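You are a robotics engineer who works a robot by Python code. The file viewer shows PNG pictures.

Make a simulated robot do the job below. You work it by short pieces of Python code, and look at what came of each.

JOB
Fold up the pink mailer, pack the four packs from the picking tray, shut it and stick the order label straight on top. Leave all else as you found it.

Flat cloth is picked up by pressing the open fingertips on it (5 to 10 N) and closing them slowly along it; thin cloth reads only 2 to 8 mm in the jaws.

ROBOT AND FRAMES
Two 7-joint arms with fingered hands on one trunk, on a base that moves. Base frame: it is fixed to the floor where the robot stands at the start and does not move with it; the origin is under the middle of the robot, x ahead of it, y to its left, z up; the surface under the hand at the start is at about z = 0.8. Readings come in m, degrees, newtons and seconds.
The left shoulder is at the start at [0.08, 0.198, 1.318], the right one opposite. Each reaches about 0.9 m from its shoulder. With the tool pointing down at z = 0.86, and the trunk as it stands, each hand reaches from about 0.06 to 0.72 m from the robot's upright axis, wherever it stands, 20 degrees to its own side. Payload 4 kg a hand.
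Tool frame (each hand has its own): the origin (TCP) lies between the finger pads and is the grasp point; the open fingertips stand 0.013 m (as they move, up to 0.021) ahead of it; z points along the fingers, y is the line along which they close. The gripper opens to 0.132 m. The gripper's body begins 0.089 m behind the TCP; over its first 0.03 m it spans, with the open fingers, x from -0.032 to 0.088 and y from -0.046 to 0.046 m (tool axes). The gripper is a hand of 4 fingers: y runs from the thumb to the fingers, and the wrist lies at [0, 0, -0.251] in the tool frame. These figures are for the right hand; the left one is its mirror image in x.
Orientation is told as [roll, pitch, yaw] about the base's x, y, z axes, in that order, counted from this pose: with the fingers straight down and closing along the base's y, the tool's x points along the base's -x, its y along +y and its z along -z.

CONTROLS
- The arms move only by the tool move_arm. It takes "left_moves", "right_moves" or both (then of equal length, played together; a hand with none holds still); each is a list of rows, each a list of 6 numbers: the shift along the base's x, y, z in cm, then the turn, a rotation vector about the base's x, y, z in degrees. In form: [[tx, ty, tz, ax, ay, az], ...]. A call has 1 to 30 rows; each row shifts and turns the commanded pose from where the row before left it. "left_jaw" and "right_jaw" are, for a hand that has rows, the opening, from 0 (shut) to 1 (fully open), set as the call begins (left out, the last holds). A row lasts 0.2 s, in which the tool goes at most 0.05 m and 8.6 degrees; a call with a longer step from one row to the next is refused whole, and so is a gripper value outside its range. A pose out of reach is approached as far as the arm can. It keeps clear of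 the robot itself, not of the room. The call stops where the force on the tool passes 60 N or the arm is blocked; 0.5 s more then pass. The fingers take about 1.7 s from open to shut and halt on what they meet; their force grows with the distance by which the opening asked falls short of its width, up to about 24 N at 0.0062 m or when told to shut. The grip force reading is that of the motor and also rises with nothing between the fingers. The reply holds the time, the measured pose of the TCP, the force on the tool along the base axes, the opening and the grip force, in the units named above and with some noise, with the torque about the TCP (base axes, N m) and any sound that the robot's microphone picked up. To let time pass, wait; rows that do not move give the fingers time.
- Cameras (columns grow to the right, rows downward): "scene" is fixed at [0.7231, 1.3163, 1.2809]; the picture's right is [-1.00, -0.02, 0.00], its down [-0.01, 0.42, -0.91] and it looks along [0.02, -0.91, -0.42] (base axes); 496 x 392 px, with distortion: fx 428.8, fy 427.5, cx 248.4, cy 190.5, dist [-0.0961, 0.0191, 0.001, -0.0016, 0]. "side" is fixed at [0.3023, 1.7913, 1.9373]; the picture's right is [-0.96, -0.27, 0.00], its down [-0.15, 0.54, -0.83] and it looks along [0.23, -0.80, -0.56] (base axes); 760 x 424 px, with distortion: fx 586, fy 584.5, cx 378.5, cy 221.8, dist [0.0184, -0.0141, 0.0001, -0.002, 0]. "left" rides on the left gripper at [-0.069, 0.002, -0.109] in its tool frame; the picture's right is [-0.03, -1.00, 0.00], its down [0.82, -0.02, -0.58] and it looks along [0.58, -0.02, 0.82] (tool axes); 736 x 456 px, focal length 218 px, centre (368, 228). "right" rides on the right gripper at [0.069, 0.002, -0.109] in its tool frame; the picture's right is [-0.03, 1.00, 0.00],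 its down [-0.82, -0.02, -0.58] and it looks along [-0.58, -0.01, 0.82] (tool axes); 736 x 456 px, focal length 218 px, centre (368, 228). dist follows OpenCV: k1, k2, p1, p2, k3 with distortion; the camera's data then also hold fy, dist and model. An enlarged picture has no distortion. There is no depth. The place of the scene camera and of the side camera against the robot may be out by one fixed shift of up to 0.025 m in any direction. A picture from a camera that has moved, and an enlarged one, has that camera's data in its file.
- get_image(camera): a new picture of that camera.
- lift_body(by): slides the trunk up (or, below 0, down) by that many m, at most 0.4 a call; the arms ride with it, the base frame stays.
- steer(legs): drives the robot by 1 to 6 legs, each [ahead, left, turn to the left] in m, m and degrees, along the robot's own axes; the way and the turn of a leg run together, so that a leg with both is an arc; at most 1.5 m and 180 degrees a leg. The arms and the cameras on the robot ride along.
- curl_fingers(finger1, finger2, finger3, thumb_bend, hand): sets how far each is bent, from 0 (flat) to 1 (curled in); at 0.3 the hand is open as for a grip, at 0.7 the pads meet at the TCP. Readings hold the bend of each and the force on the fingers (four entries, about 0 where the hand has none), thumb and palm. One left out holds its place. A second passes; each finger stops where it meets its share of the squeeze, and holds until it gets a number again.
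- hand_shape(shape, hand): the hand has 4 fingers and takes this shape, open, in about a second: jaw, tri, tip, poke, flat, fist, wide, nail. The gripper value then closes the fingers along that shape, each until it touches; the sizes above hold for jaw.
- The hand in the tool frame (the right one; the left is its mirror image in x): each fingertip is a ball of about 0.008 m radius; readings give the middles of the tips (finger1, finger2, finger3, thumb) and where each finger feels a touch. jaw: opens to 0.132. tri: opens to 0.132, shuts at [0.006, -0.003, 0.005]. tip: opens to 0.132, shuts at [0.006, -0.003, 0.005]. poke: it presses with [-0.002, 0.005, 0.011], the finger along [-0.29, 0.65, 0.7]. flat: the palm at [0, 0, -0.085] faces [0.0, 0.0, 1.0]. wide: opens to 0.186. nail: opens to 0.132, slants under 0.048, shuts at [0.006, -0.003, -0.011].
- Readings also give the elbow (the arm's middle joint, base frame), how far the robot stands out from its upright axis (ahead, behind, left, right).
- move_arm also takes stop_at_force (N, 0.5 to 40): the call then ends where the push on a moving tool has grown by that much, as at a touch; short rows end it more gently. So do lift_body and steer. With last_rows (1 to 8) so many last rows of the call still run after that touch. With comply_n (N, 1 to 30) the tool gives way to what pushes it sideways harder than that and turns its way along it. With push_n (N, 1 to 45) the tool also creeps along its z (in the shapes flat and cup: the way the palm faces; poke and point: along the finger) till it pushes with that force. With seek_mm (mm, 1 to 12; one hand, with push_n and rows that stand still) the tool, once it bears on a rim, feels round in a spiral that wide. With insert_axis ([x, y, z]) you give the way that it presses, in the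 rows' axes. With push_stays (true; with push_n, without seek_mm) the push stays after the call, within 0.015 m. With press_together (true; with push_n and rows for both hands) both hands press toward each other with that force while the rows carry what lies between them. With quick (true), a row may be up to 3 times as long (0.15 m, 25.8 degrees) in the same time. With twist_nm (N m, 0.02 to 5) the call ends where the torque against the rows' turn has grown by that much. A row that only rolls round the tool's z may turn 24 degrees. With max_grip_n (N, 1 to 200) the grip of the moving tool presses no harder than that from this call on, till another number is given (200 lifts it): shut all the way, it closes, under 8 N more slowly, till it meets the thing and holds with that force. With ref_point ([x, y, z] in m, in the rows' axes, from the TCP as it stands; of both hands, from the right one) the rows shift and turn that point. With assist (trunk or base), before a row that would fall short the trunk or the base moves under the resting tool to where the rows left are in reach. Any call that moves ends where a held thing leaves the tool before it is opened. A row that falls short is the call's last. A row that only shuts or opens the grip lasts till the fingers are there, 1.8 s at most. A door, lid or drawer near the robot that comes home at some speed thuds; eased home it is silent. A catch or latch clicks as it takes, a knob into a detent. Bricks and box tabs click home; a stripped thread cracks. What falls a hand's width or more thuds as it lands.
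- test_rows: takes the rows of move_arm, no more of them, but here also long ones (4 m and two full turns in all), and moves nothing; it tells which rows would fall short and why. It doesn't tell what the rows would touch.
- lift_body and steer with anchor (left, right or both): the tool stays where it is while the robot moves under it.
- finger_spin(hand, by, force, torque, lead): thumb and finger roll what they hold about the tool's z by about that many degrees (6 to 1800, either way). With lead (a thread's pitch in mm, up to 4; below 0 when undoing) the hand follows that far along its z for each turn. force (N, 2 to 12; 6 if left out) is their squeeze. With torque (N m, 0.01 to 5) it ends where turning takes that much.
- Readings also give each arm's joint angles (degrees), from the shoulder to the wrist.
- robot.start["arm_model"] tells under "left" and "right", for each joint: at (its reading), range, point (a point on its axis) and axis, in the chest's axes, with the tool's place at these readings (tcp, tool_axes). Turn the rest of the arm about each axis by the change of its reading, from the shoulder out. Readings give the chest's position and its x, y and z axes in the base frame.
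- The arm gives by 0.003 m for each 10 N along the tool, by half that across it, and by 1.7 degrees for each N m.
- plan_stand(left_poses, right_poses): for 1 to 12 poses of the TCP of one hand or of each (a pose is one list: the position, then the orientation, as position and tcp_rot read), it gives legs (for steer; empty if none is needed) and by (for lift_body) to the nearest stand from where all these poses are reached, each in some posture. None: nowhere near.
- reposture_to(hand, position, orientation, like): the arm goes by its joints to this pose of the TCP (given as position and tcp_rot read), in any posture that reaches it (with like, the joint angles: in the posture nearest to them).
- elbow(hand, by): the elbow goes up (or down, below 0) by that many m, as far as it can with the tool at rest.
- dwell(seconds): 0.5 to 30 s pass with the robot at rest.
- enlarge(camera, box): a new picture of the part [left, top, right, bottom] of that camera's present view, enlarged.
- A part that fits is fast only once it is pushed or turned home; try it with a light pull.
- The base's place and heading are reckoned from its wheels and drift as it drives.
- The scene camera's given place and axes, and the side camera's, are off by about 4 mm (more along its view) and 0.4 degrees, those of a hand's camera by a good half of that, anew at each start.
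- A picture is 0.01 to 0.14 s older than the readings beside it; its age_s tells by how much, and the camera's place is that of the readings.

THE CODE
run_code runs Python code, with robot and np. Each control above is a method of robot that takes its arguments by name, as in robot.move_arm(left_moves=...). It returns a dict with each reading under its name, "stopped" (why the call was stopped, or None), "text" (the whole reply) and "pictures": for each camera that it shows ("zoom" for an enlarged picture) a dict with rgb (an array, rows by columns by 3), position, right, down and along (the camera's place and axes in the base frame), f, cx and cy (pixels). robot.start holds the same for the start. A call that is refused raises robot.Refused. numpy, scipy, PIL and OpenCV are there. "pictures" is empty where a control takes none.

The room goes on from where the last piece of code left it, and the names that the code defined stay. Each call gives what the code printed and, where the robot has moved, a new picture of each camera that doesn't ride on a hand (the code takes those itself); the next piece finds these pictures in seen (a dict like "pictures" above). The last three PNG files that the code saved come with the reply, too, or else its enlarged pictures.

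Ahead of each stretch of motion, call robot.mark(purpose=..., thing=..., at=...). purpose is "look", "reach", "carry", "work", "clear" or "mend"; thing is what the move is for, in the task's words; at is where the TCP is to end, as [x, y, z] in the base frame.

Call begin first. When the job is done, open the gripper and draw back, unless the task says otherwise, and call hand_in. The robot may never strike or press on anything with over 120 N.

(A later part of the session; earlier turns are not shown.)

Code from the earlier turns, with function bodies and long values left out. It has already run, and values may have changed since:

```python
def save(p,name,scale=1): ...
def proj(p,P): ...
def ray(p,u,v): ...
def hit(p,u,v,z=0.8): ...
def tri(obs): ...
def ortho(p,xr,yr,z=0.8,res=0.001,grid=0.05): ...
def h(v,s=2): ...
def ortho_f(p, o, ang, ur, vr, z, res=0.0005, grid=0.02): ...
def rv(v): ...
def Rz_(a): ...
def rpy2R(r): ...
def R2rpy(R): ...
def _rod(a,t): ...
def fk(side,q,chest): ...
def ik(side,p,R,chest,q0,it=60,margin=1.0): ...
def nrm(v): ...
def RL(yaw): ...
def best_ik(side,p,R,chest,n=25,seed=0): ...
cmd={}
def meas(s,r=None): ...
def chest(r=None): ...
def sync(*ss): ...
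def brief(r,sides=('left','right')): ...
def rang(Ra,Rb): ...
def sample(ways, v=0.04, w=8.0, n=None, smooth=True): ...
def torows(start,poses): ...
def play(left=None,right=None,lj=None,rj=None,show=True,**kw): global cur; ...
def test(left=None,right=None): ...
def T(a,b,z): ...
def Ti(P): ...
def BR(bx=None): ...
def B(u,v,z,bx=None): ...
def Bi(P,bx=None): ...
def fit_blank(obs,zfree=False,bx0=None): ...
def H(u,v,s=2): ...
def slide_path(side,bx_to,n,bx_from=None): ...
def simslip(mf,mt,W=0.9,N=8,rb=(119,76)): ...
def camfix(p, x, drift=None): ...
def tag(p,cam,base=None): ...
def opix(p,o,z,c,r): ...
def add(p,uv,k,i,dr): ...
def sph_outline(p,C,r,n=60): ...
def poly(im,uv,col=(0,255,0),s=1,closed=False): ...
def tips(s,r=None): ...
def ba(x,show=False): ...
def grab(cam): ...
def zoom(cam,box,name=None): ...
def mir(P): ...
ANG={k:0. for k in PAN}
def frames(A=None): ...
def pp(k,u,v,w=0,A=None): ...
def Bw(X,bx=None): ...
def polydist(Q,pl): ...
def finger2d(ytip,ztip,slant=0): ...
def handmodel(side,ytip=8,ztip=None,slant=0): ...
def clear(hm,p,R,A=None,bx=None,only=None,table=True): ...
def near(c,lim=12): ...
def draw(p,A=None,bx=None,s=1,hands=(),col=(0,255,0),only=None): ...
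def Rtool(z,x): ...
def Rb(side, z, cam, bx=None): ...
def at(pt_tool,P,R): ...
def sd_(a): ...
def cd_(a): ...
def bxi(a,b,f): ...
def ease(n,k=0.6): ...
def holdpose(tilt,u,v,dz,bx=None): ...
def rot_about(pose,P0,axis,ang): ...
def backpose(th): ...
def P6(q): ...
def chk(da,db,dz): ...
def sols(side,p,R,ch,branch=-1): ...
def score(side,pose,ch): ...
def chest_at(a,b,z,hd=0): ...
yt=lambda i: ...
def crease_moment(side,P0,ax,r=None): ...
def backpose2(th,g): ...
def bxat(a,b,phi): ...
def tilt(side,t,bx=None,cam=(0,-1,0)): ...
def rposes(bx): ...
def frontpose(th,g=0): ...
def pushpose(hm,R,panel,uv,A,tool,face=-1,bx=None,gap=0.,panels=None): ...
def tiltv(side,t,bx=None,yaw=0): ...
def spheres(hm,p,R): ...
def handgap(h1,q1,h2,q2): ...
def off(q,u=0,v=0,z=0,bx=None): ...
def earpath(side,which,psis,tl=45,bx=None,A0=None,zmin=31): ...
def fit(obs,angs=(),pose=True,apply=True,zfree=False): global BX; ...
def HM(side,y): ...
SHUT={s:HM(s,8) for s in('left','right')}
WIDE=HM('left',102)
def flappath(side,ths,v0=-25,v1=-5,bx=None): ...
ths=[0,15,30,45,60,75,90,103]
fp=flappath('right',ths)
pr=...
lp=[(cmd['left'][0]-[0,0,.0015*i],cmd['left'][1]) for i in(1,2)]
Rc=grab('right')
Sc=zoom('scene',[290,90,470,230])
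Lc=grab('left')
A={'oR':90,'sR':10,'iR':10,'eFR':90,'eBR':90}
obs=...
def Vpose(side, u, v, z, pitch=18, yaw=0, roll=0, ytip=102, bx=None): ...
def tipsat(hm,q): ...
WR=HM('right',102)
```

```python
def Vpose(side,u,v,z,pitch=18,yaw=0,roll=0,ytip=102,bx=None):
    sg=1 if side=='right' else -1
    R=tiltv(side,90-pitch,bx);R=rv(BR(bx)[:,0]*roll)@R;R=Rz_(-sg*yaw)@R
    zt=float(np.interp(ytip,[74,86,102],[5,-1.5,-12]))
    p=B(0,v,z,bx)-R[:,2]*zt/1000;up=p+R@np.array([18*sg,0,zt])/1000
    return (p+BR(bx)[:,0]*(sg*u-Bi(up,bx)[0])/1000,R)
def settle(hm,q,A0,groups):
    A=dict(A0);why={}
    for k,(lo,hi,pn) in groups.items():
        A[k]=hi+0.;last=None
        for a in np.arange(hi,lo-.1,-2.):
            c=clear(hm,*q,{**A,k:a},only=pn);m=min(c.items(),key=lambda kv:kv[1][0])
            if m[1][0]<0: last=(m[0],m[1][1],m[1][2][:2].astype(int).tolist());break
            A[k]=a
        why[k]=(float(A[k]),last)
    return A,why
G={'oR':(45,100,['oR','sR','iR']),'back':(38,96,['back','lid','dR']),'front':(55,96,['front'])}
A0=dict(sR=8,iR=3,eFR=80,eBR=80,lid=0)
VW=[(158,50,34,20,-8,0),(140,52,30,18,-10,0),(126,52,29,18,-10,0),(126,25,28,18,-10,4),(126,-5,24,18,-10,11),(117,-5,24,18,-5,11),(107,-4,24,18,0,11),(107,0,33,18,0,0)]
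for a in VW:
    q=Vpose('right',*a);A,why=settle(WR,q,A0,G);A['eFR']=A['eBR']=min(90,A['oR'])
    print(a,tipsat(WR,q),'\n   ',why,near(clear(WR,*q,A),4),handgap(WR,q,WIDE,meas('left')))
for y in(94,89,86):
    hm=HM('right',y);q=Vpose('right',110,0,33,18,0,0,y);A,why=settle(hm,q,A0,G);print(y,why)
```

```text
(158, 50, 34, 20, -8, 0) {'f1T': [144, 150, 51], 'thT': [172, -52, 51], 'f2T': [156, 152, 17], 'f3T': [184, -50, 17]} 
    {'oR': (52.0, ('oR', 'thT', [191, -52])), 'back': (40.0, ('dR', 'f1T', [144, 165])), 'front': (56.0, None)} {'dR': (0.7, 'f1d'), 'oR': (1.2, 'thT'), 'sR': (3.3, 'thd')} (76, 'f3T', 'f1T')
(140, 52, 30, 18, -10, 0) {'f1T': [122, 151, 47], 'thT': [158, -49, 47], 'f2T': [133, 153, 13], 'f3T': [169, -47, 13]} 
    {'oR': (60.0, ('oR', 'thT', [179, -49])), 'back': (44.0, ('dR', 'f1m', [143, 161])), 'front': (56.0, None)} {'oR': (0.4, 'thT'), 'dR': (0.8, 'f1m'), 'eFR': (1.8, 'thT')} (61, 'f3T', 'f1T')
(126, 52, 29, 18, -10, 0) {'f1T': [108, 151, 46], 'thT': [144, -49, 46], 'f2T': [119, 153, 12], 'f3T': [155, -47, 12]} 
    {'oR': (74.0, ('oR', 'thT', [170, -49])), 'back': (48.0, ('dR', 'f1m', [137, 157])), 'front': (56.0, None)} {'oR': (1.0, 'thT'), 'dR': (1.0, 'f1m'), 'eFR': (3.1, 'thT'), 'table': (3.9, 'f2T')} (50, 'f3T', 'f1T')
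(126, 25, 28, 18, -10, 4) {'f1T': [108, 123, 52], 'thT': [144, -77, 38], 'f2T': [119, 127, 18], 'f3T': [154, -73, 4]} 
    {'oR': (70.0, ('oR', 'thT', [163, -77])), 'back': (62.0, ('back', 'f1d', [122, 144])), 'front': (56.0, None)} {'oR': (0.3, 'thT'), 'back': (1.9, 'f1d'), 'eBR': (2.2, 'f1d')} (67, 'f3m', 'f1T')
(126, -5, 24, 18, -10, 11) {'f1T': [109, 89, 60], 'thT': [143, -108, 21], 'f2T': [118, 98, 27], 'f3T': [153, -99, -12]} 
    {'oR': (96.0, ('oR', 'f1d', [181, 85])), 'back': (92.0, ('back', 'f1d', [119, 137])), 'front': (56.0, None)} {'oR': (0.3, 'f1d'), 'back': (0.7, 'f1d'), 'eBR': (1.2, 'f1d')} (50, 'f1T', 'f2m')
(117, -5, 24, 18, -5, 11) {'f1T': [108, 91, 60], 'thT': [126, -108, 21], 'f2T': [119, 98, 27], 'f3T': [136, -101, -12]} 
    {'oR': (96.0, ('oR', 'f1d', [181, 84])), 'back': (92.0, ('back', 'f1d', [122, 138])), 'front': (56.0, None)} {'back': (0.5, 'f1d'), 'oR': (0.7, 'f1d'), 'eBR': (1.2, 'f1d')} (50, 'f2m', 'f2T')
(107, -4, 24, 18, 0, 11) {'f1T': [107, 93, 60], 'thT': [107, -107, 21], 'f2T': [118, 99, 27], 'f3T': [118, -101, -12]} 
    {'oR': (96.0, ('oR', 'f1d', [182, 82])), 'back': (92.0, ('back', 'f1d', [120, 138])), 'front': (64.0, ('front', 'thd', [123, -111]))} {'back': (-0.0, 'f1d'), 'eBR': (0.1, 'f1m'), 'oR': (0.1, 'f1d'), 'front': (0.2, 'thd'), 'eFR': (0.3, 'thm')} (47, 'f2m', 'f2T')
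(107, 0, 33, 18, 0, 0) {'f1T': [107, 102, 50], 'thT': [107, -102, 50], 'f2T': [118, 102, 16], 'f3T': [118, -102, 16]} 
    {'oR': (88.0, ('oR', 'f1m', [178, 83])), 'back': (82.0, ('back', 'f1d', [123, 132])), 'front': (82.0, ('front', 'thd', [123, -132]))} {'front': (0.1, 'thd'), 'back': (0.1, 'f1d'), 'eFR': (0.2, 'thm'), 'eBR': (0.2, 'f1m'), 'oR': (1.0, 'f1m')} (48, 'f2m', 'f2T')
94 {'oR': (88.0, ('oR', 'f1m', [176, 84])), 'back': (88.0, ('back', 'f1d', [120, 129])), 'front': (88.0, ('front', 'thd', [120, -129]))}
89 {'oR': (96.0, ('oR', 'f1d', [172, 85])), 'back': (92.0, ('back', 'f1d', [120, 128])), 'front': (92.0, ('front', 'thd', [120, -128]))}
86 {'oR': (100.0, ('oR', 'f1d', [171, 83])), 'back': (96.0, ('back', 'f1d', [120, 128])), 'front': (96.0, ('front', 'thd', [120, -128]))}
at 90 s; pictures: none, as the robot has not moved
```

```python
qs=Vpose('right',163,52,32,20,0,0);print(tipsat(SHUT['right'],qs),settle(SHUT['right'],qs,A0,G)[1],near(clear(SHUT['right'],*qs,{**A0,'oR':72,'eFR':72,'eBR':72}),8))
print(tipsat(WR,qs),settle(WR,qs,A0,G)[1])
mid=(B(165,20,85),tiltv('right',63))
pr1=sample([cmd['right'],mid+(0.03,),qs+(0.03,)])
print([settle(SHUT['right'],q,A0,{'oR':G['oR']})[1]['oR'][0] for q in pr1])
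VW=[(142,52,30,18,-8,0),(128,52,29.5,18,-10,0),(128,25,28,18,-10,4),(128,-3,24,18,-10,11),(120,-4,24,18,-5,11),(110,-3,25,18,0,10),(108,0,33,18,0,0)]
pr2=sample([qs]+[Vpose('right',*a) for a in VW],v=0.012,w=3.5);print(len(pr2))
r=test(right=pr1+pr2)
if 'every row' in r['text']:
    robot.mark(purpose='reach',thing='pink mailer',at=[float(x) for x in pr2[-1][0]])
    lp=[(cmd['left'][0]-[0,0,.0017*i],cmd['left'][1]) for i in(1,2)]
    play(left=lp,right=pr1)
    cur=robot.hand_shape(shape='wide',hand='right');brief(cur)
    Rd=grab('right');save(draw(Rd,{**A0,'oR':58,'eFR':60,'eBR':60},s=2,only=['oR','iR','front','back','dR']),'a.png');print([np.round(Bi(t),1) for t in tips('right')])
```

```text
{'f1T': [147, 60, 43], 'thT': [147, 44, 43], 'f2T': [159, 60, 9], 'f3T': [159, 44, 9]} {'oR': (68.0, ('oR', 'thT', [169, 44])), 'back': (38.0, None), 'front': (56.0, None)} {'table': (1.3, 'f2T'), 'eBR': (3.0, 'thT'), 'oR': (3.3, 'thT')}
{'f1T': [163, 154, 49], 'thT': [163, -50, 49], 'f2T': [175, 154, 15], 'f3T': [175, -50, 15]} {'oR': (58.0, ('oR', 'thT', [183, -50])), 'back': (38.0, None), 'front': (56.0, None)}
[88.0, 80.0, 74.0, 70.0, 68.0]
14
every row is in reach
right fingertips at the last pose, as now bent (base frame): [[0.367, 0.163, 0.844], [0.359, 0.153, 0.81], [0.353, 0.16, 0.81], [0.36, 0.168, 0.845]]
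t=91.1 stopped=None
 left p=[0.4322, 0.2243, 0.7952] rot=[0.3, 0.5, 137.8] F=[1.8, 2.9, 15.3] M=[0.09, -0.07, -0.01] gap=0.184 fingerF=[4.1, 2.9, 3.6, 0.1, 4.8, 0.0] q=[-24, 44, 14, 29, 34, -106, -57]
 right p=[0.3552, 0.0835, 0.8303] rot=[-0.1, 69.9, -131.4] F=[-1.2, -1.3, -1.0] M=[0.03, -0.03, 0.01] gap=0.000 fingerF=[0.0, 0.0, 0.0, 0.0, 0.0, 0.0] q=[28, 11, 28, 41, 105, -111, 26]
  left_touch: [[-0.0181, 0.1032, -0.0069], [0.0178, 0.1029, -0.0068], [0.0187, -0.1035, -0.0086], [-0.018, -0.1001, -0.0073]]
  left joints allow a turn about the tool's z of: [110.0, -230.0]
  right joints allow a turn about the tool's z of: [160.0, -200.0]
  err left [ 0.7 -0.6  8.6] mm 0.6 deg
  err right [-1.5 -0.4  2.9] mm 0.5 deg
t=92.0 stopped=None
 left p=[0.4324, 0.2235, 0.7949] rot=[0.5, 0.4, 137.9] F=[-0.5, 2.5, 15.7] M=[0.17, 0.08, 0.04] gap=0.186 fingerF=[6.1, 1.1, 0.7, 0.0, 7.1, 0.0] q=[-24, 44, 14, 29, 34, -105, -57]
 right p=[0.3542, 0.0865, 0.8296] rot=[0.0, 69.9, -131.3] F=[-1.0, -0.3, -0.3] M=[-0.02, -0.04, 0.1] gap=0.147 fingerF=[0.1, 0.1, 0.0, 0.0, 1.0, 0.0] q=[28, 11, 29, 42, 105, -111, 26]
  left_touch: [[-0.0174, 0.1019, -0.0069], [0.0179, 0.1042, -0.0076], [0.0178, -0.1058, -0.0089], [-0.0182, -0.1021, -0.0094]]
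  right_touch: [None, None, None, [0.0226, -0.1013, -0.0041]]
[array([156.3, 142. ,  48.6]), array([171.4, 145.9,  17. ]), array([172.2, -48.5,  15.7]), array([158.4, -44.7,  50.6])]
at 92 s; pictures: scene, side, a.png
```

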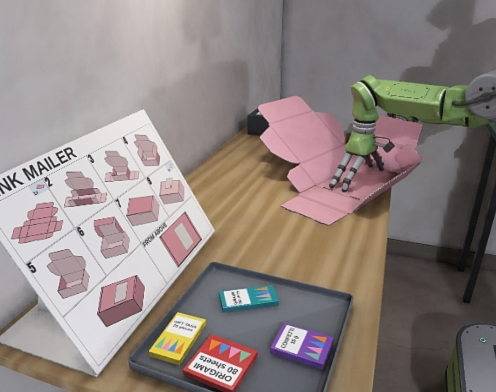

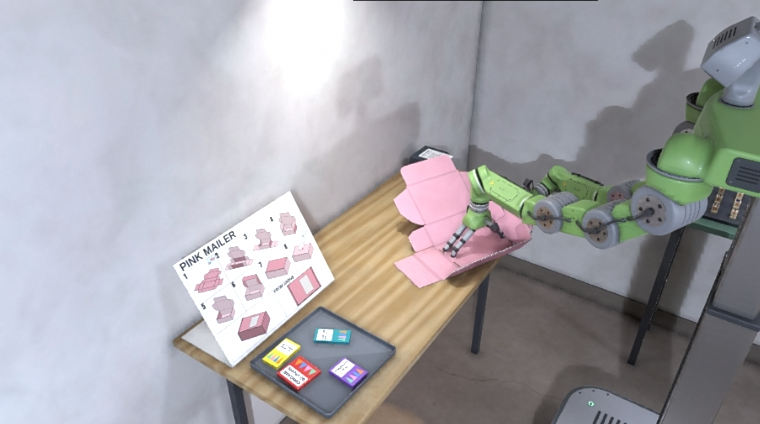

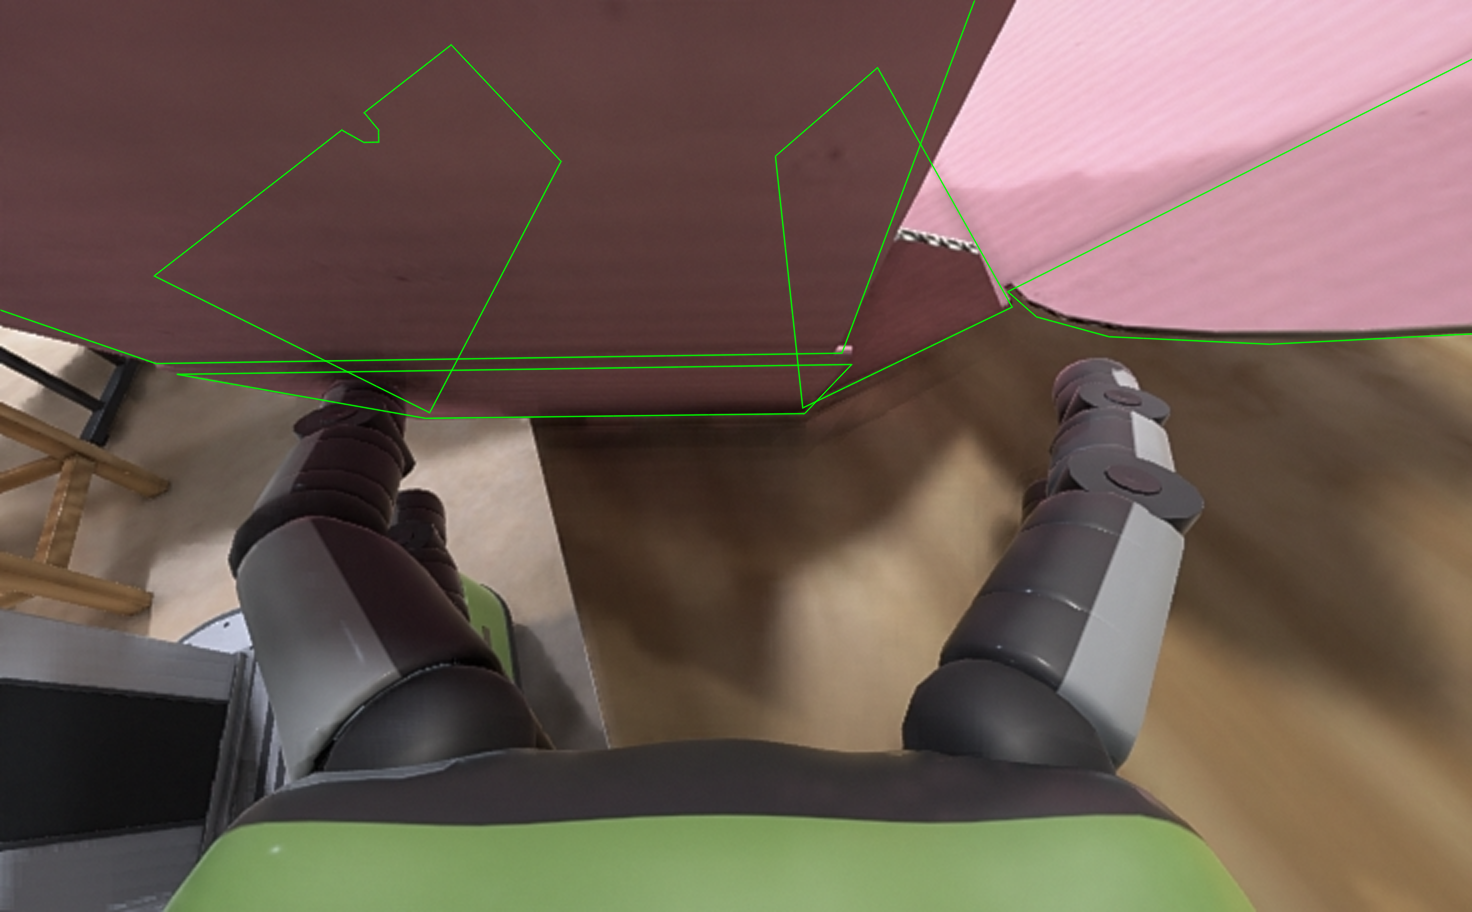

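```python
sync('right')
pr2=sample([cmd['right']]+[Vpose('right',*a) for a in VW],v=0.012,w=3.5)
robot.mark(purpose='work',thing='pink mailer',at=[float(x) for x in pr2[-1][0]])
play(right=pr2)
print([np.round(Bi(t),1) for t in tips('right')],cur['right_fingertips'],cur['left_wrist_force'])
Rd=grab('right');Ld=grab('left');Sd=zoom('scene',[290,60,470,230])
A={**A0,'oR':86,'eFR':86,'eBR':86,'front':80,'back':80}
save(np.vstack([draw(Rd,A,only=['oR','iR','front','back','dR']),draw(Ld,A,only=['oR','eBR','eFR','base'])]),'a.png');save(draw(Sd,A,s=2),'b.png')
```

```text
t=95.4 stopped=None
 right p=[0.3554, 0.1576, 0.8252] rot=[1.5, 71.9, -130.5] F=[-3.3, -3.3, -2.1] M=[-0.05, -0.28, 0.01] gap=0.185 fingerF=[2.5, 0.0, 0.1, 0.1, 3.2, 0.0] q=[21, -1, 33, 51, 104, -102, 25]
  left_touch: [[-0.0179, 0.1024, -0.0065], [0.0183, 0.1025, -0.007], None, [-0.0181, -0.1009, -0.0082]]
  right_touch: [[0.0209, 0.0881, -0.0219], None, None, [0.0216, -0.0822, -0.0359]]
  right joints allow a turn about the tool's z of: [160.0, -200.0]
  err right [ 0.4 -2.5 -3.6] mm 0.5 deg
[array([109.7, 103. ,  47.7]), array([121.5, 105.2,  14.1]), array([ 120.6, -100.1,   12.2]), array([ 112.6, -100.1,   46.3])] [[0.0184, 0.1012, -0.012], [-0.0173, 0.1032, -0.0128], [-0.0174, -0.1021, -0.0124], [0.0175, -0.1019, -0.0153]] [-0.9, 3.2, 15.0]
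at 95 s; pictures: scene, side, a.png, b.png
```

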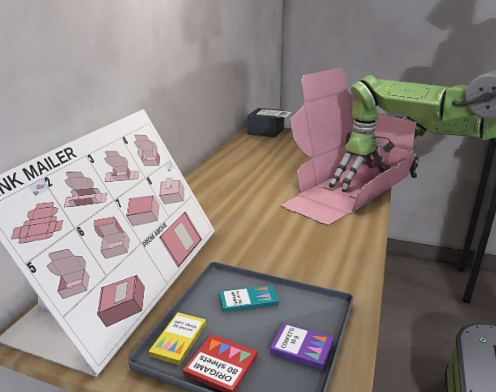

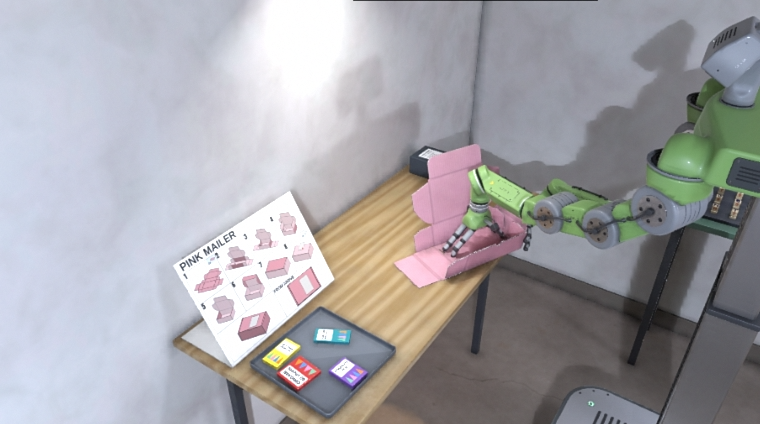

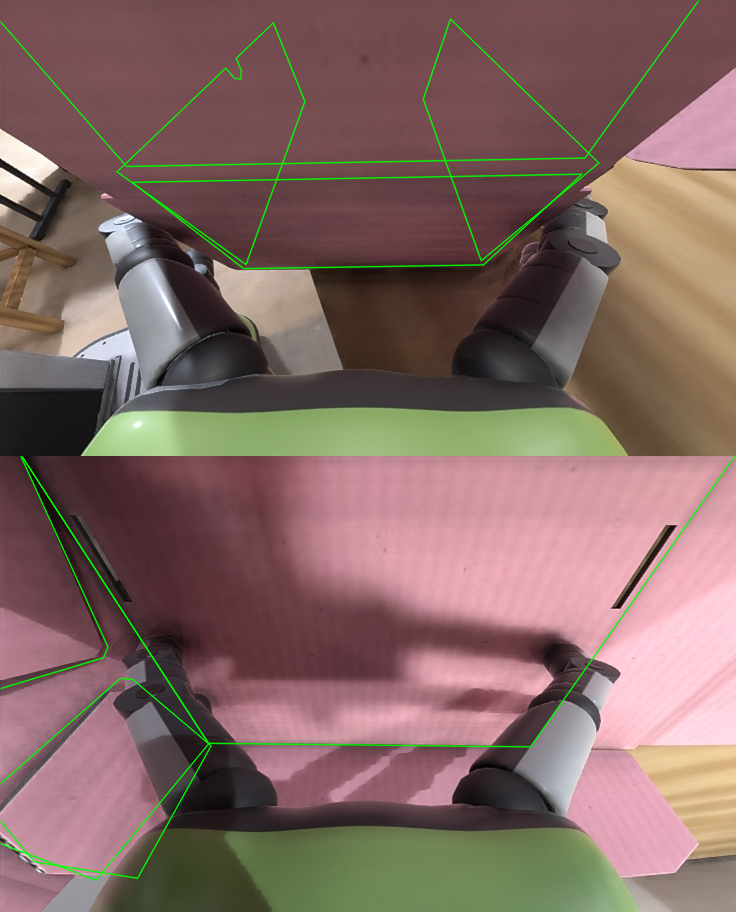

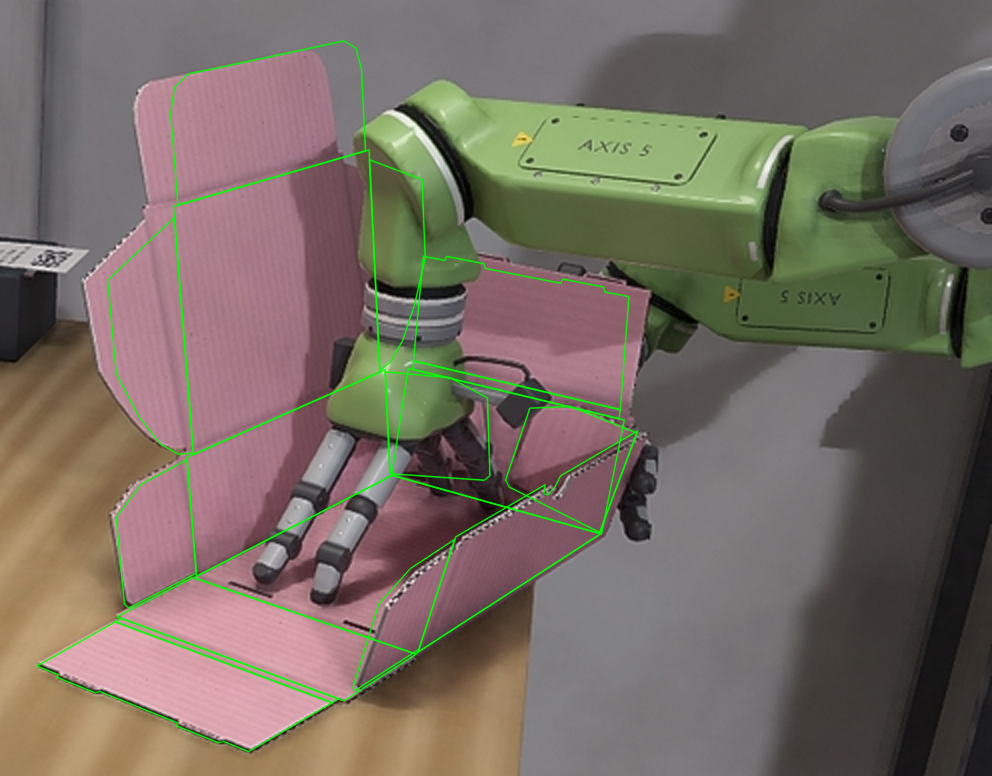

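```python
p0,Ra=cmd['right'];du=BR()[:,0]
dz=np.array([0,0,0.005])
pr=[(p0+du*d/1000+dz*d/15,Ra) for d in(5,10,15,15,15)]
play(right=pr,rj=0.74,max_grip_n=14)
print([np.round(Bi(t),1) for t in tips('right')],cur['right_fingertips'],cur['left_wrist_force'],cur['right_finger_force'])
Rd=grab('right');Ld=grab('left');Sd=zoom('scene',[360,130,440,200])
A={**A0,'oR':88,'eFR':88,'eBR':88,'front':88,'back':88}
save(np.vstack([draw(Rd,A,only=['oR','iR','front','back']),draw(Ld,A,only=['oR','eBR','eFR','base','eBL'])]),'a.png');save(draw(Sd,A,s=2,hands=('right',),only=['front','oR','iR']),'b.png')
```

```text
t=96.9 stopped=None
 right p=[0.3478, 0.1456, 0.8315] rot=[-0.3, 71.9, -132.2] F=[-5.3, -0.7, -1.2] M=[0.0, -0.1, 0.02] gap=0.174 fingerF=[1.8, 0.9, 4.5, 0.0, 2.8, 0.1] q=[23, -2, 34, 51, 106, -106, 27]
  left_mean force: [0.89, 0.29, 13.95]
  left_touch: [[-0.0182, 0.1016, -0.0073], [0.0182, 0.1014, -0.006], None, [-0.0189, -0.1012, -0.0089]]
  right_mean force: [-4.23, 0.0, -1.14]
  right_touch: [[0.0211, 0.095, -0.0071], [-0.0161, 0.0759, 0.001], [-0.0169, -0.082, -0.0058], [0.0217, -0.0941, -0.0076]]
  right joints allow a turn about the tool's z of: [160.0, -200.0]
  err right [ 2.8 -3.3 -2.3] mm 0.2 deg
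[array([122.9, 103.3,  51.5]), array([123.1,  84.8,  15.2]), array([126.7, -85.2,  16.2]), array([123.9, -94.6,  53.2])] [[0.0172, 0.099, -0.0108], [-0.0174, 0.0806, 0.0003], [-0.018, -0.0894, -0.0038], [0.018, -0.0989, -0.0126]] [1.2, 1.0, 13.1] 4.8
at 97 s; pictures: scene, side, a.png, b.png
```

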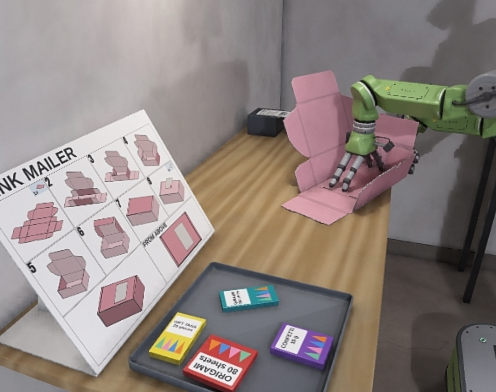

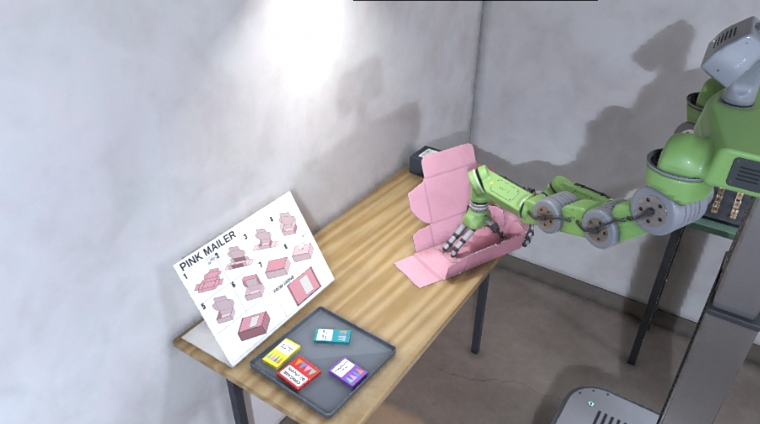

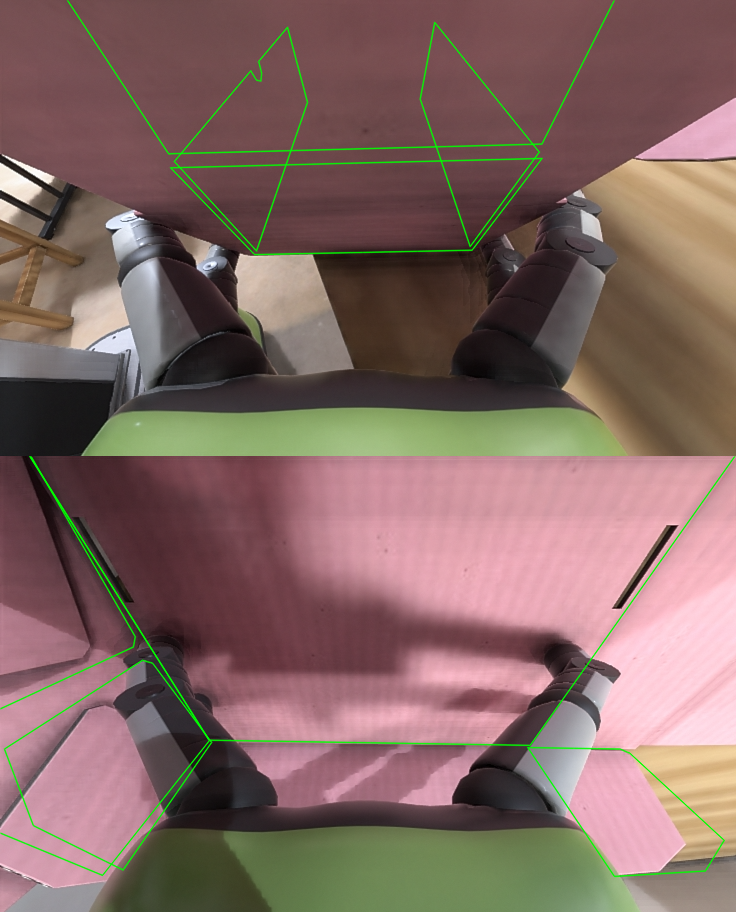

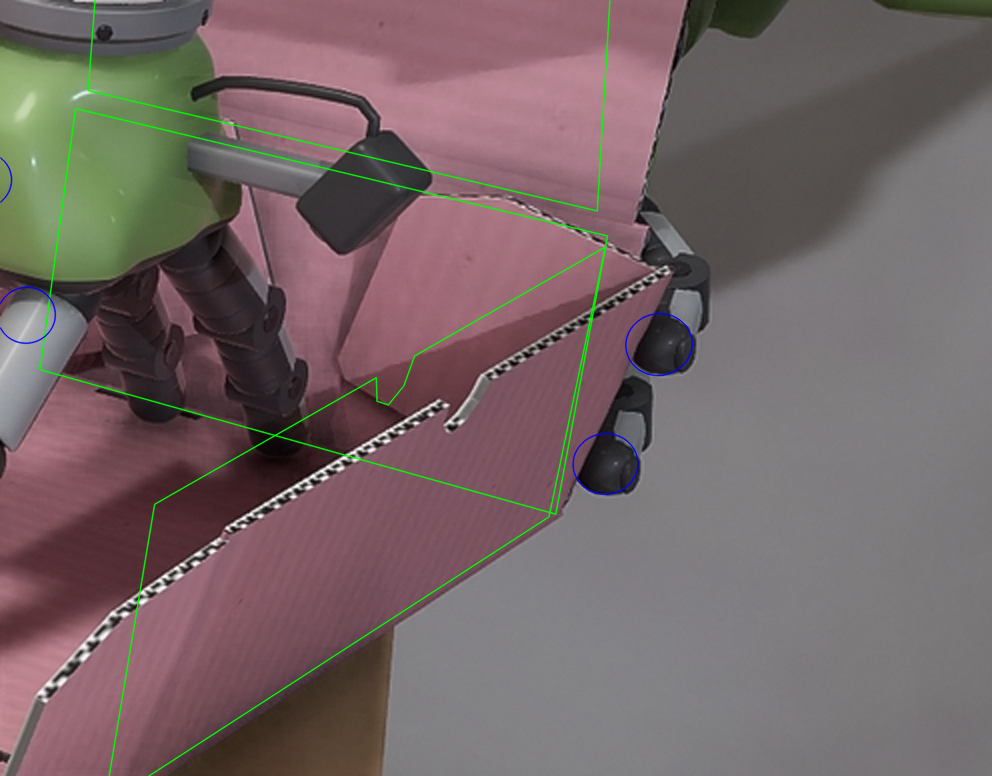

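```python
p0,Ra=cmd['right']
pr=[(p0-du*d/1000+BR()[:,1]*(-2*d/5)/1000,Ra) for d in(3,5,5,5,5,5)]
play(right=pr,rj=0.72,max_grip_n=24)
print([np.round(Bi(t),1) for t in tips('right')],cur['right_fingertips'],cur['left_wrist_force'],cur['right_finger_force'],cur['right_bend'])
Rd=grab('right');Ld=grab('left');Sd=zoom('scene',[360,130,440,200])
save(np.vstack([draw(Rd,A,only=['oR','iR','front','back']),draw(Ld,A,only=['oR','eBR','eFR','base','eBL'])]),'a.png');save(draw(Sd,A,s=2,hands=('right',),only=['front','oR','iR']),'b.png')
```

```text
t=98.6 stopped=None
 right p=[0.349, 0.1479, 0.832] rot=[-0.2, 71.8, -132.4] F=[-6.9, -6.9, -1.0] M=[-0.06, -0.05, -0.12] gap=0.173 fingerF=[2.4, 4.1, 3.4, 0.0, 2.0, 0.1] q=[23, -2, 34, 52, 105, -105, 27]
  left_mean force: [2.61, 2.55, 13.98]
  left_touch: [[-0.0181, 0.1019, -0.0072], [0.0177, 0.1022, -0.0076], [0.0175, -0.1065, -0.0094], [-0.0196, -0.1006, -0.0094]]
  right_mean force: [-6.4, -6.41, -1.0]
  right_touch: [[0.0212, 0.0952, -0.0073], [-0.0161, 0.0781, 0.0021], [-0.0176, -0.0811, -0.007], [0.0215, -0.0942, -0.0089]]
  right joints allow a turn about the tool's z of: [160.0, -200.0]
  err right [ 2.2 -6.1 -1.8] mm 0.5 deg
[array([120.9, 102.6,  52.1]), array([122. ,  85.8,  15.8]), array([123.6, -83.9,  16.7]), array([120.6, -96.4,  53.8])] [[0.0172, 0.099, -0.0108], [-0.0177, 0.0822, -0.0006], [-0.0179, -0.0875, -0.0036], [0.0182, -0.1, -0.0124]] [3.1, 2.5, 14.4] 4.9 [0.05, 0.23, 0.17, 0.0]
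at 99 s; pictures: scene, side, a.png, b.png
```

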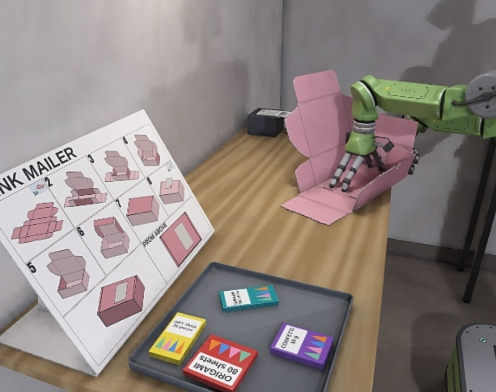

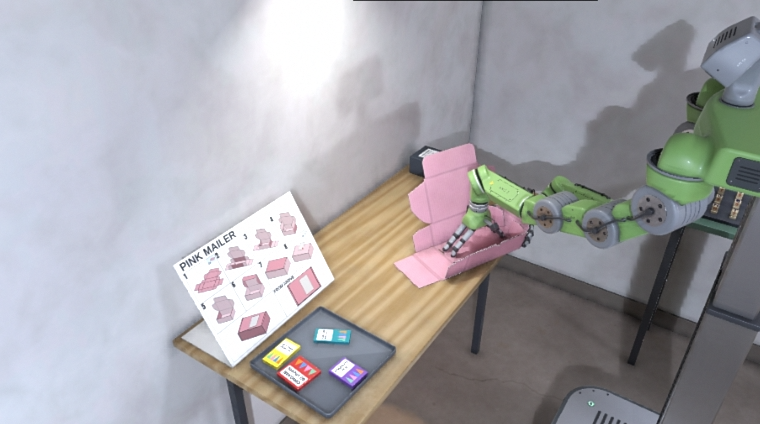

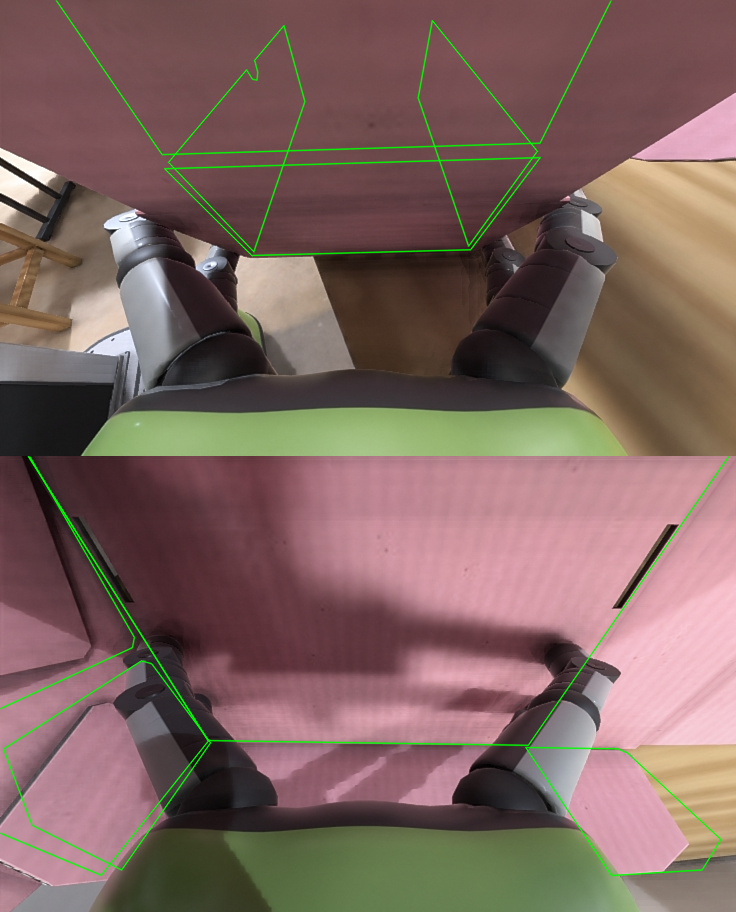

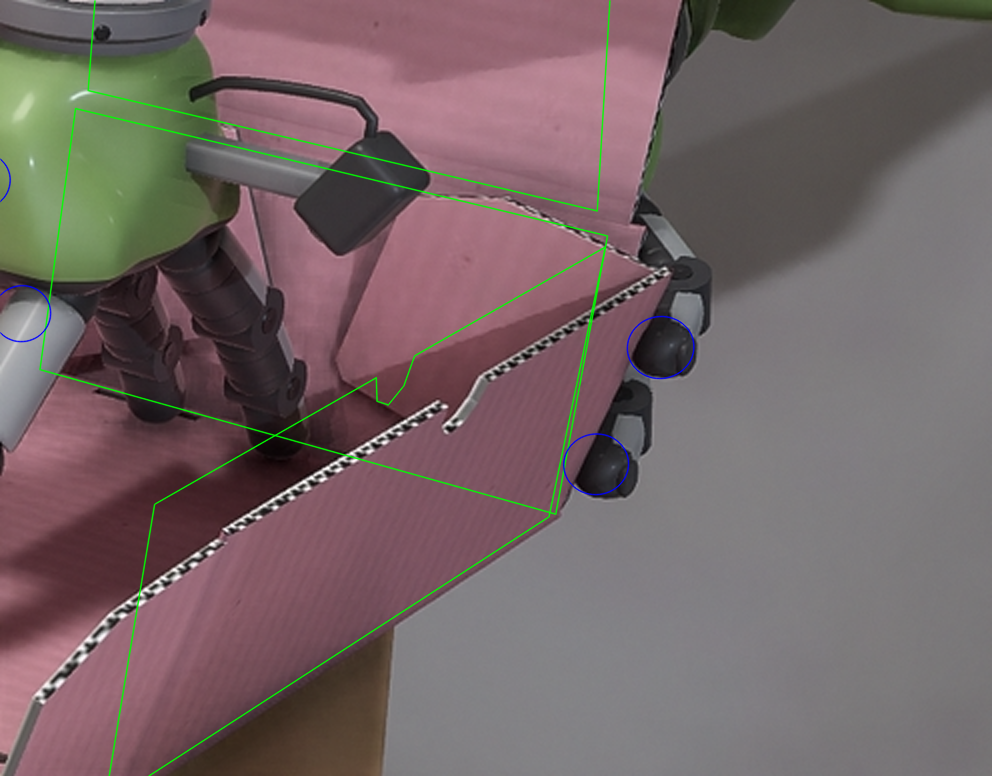

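```python
cur=robot.curl_fingers(finger2=0.08,finger3=0.08,hand='right')
print([np.round(Bi(t),1) for t in tips('right')],cur['right_finger forces'],cur['right_wrist_force'])
cur=robot.curl_fingers(finger1=0.16,thumb_bend=0.14,hand='right');brief(cur)
print([np.round(Bi(t),1) for t in tips('right')],cur['right_fingertips'],cur['right_bend'])
Rd=grab('right');Ld=grab('left');Sd=zoom('scene',[360,130,440,200])
save(np.vstack([draw(Rd,A,only=['oR','iR','front','back']),draw(Ld,A,only=['oR','eBR','eFR','base','eBL'])]),'a.png');save(draw(Sd,A,s=2,hands=('right',),only=['front','oR','iR']),'b.png')
```

```text
[array([121.8, 104.3,  54.1]), array([131.4, 100.2,  19.4]), array([129.8, -91.6,  19.3]), array([121.7, -95.7,  55.3])] [3.3, 0.0, 0.0, 0.0, 2.9, 0.0] [-4.0, -5.1, -1.4]
t=101.2 stopped=None
 left p=[0.4312, 0.2215, 0.7947] rot=[0.6, 0.6, 138.0] F=[3.1, 0.4, 13.0] M=[0.03, 0.19, 0.03] gap=0.185 fingerF=[4.2, 3.1, 0.3, 0.1, 5.8, 0.0] q=[-24, 44, 14, 29, 34, -105, -57]
 right p=[0.3478, 0.1475, 0.8326] rot=[0.3, 72.2, -132.0] F=[-7.6, -3.8, 0.6] M=[0.02, -0.23, -0.21] gap=0.179 fingerF=[4.2, 0.0, 0.0, 0.0, 6.1, 0.1] q=[23, -2, 34, 52, 105, -105, 27]
  left_mean force: [3.2, 2.18, 13.53]
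  left_touch: [[-0.0179, 0.1031, -0.0068], [0.018, 0.1023, -0.0072], None, [-0.0192, -0.1013, -0.0089]]
  right_mean force: [-7.18, -4.15, 0.33]
  right_touch: [[0.0211, 0.0936, -0.0066], None, None, [0.0211, -0.0792, -0.0292]]
[array([120.2, 102.1,  52.9]), array([131.6,  99. ,  18.9]), array([129.7, -92.9,  18. ]), array([116.8, -92.5,  53.1])] [[0.0178, 0.0991, -0.0089], [-0.0181, 0.0961, -0.0093], [-0.0186, -0.0958, -0.009], [0.0188, -0.0955, -0.0074]] [0.05, 0.09, 0.09, 0.04]
at 101 s; pictures: scene, side, a.png, b.png
```

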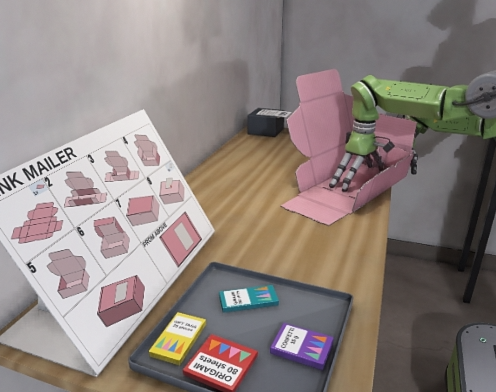

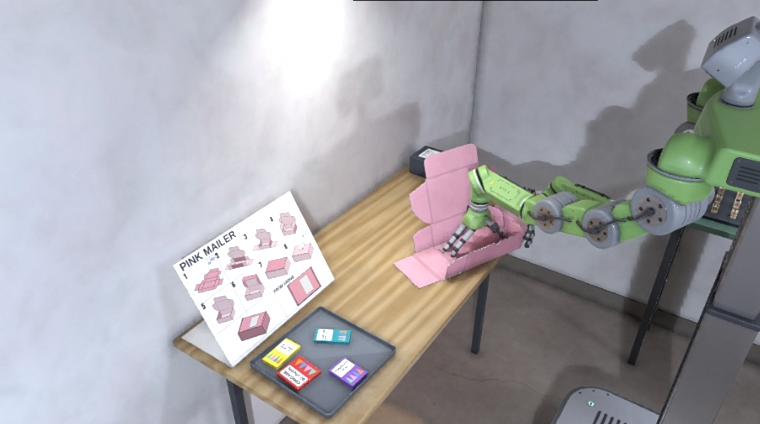

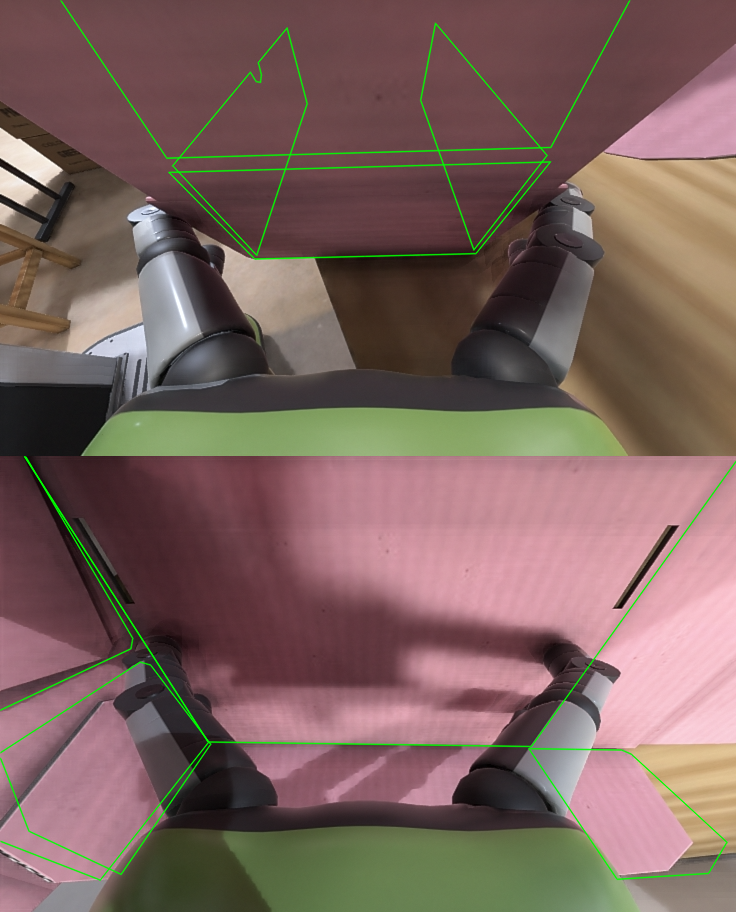

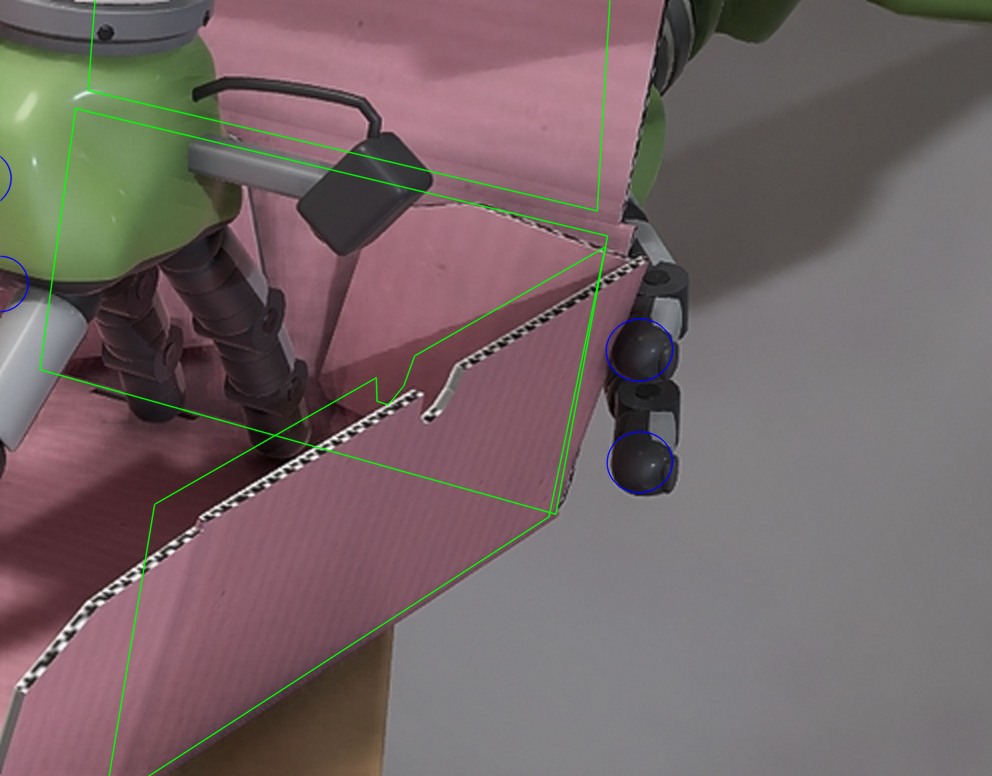

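```python
obs=[(Ld,(79,517-456),'base',(114.6,-56,1.5)),(Ld,(127,602-456),'base',(114.6,-24.8,1.5)),(Ld,(672,526-456),'base',(-114.6,-56,1.5)),(Ld,(617,608-456),'base',(-114.6,-24.8,1.5)),(Rd,(254,259),'base',(121.5,-77.2,0)),(Rd,(478,255),'base',(121.5,77.2,0))]
fit(obs)
R_=tiltv('right',90-34);tgt=at([-18,0,-2.2],B(121.5,0,15),R_)
print(np.round(Bi(tgt[0]),1),np.round(Bi(meas('right')[0]),1),np.round(Bi(cmd['right'][0]),1))
hmV=HM('right',98);A={**A0,'oR':89,'eFR':89,'eBR':89,'front':87,'back':87}
print(near(clear(hmV,*tgt,A),8),handgap(hmV,tgt,WIDE,meas('left')))
sync('right')
pr=sample([cmd['right'],tgt],v=0.003,w=3);print(len(pr))
lp=[(cmd['left'][0]-[0,0,.0015*i],cmd['left'][1]) for i in(1,2)]
play(left=lp,right=pr+[pr[-1]],max_grip_n=200)
def rstate():
    print([np.round(Bi(t),1) for t in tips('right')],cur['right_bend'],'F box',np.round(BR().T@cur.get('right_mean force',cur['right_wrist_force']),1),'left',np.round(BR().T@cur.get('left_mean force',cur['left_wrist_force']),1))
    P,R=meas('right');print('touch',[None if t is None else np.round(Bi(P+R@np.array(t)),1) for t in cur.get('right_touch',[])])
rstate()
def look3():
    global Rd,Ld,Sd
    Rd=grab('right');Ld=grab('left');Sd=zoom('scene',[360,130,440,200])
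    save(np.vstack([draw(Rd,A,only=['oR','front','back']),draw(Ld,A,only=['oR','eBR','eFR','base','eBL'])]),'a.png');save(draw(Sd,A,s=1.6,hands=('right',),only=['front','oR','iR']),'b.png')
look3()
```

```text
box [ 82.5 -30.1] phi 24.3 moved [0.1 0.7] 0.1 deg  {} res [-2.3  0.2 -0.4  0.3  2.   0.8  1.5  1.1  0.4  1.2 -0.2 -0.1]
[109.6  -0.   28.7] [116.2   2.   33.1] [112.1  -3.   34.3]
{'oR': (-1.6, 'f1m'), 'eFR': (-0.1, 'thm'), 'eBR': (-0.1, 'f1m'), 'front': (0.1, 'thm'), 'back': (0.1, 'f1m'), 'sR': (7.1, 'thm')} (50, 'f1m', 'f2m')
6
t=103.1 stopped=None
 left p=[0.4317, 0.2218, 0.7947] rot=[0.7, 0.5, 138.1] F=[1.9, 2.2, 17.4] M=[0.09, 0.11, 0.11] gap=0.186 fingerF=[5.6, 2.9, 2.1, 0.0, 6.5, 0.0] q=[-24, 45, 14, 28, 34, -105, -57]
 right p=[0.3496, 0.1529, 0.8282] rot=[-0.4, 56.2, -132.1] F=[-8.6, -8.1, 1.0] M=[0.23, -0.19, -0.32] gap=0.178 fingerF=[6.2, 0.0, 0.0, 0.0, 4.5, 0.0] q=[18, -6, 41, 58, 89, -105, 39]
  left_touch: [[-0.0174, 0.1018, -0.0071], [0.0178, 0.1025, -0.0073], [0.0178, -0.1053, -0.0085], [-0.019, -0.1025, -0.0092]]
  right_touch: [[0.021, 0.0871, -0.0182], None, None, [0.0208, -0.0841, -0.0205]]
  left joints allow a turn about the tool's z of: [110.0, -230.0]
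  right joints allow a turn about the tool's z of: [140.0, -210.0]
  err left [ 0.2 -3.1 11.1] mm 0.5 deg
  err right [-1.1 -0.9  0. ] mm 0.3 deg
[array([108.7,  97.8,  48.3]), array([129. ,  95.8,  18.5]), array([128.6, -96.1,  18.6]), array([107. , -93.9,  49.1])] [0.06, 0.09, 0.09, 0.05] F box [11.8 -1.   1. ] left [-2.9 -0.  17.4]
touch [array([114.7,  87. ,  55.9]), None, None, array([116.3, -84.2,  57.7])]
at 103 s; pictures: scene, side, a.png, b.png
```

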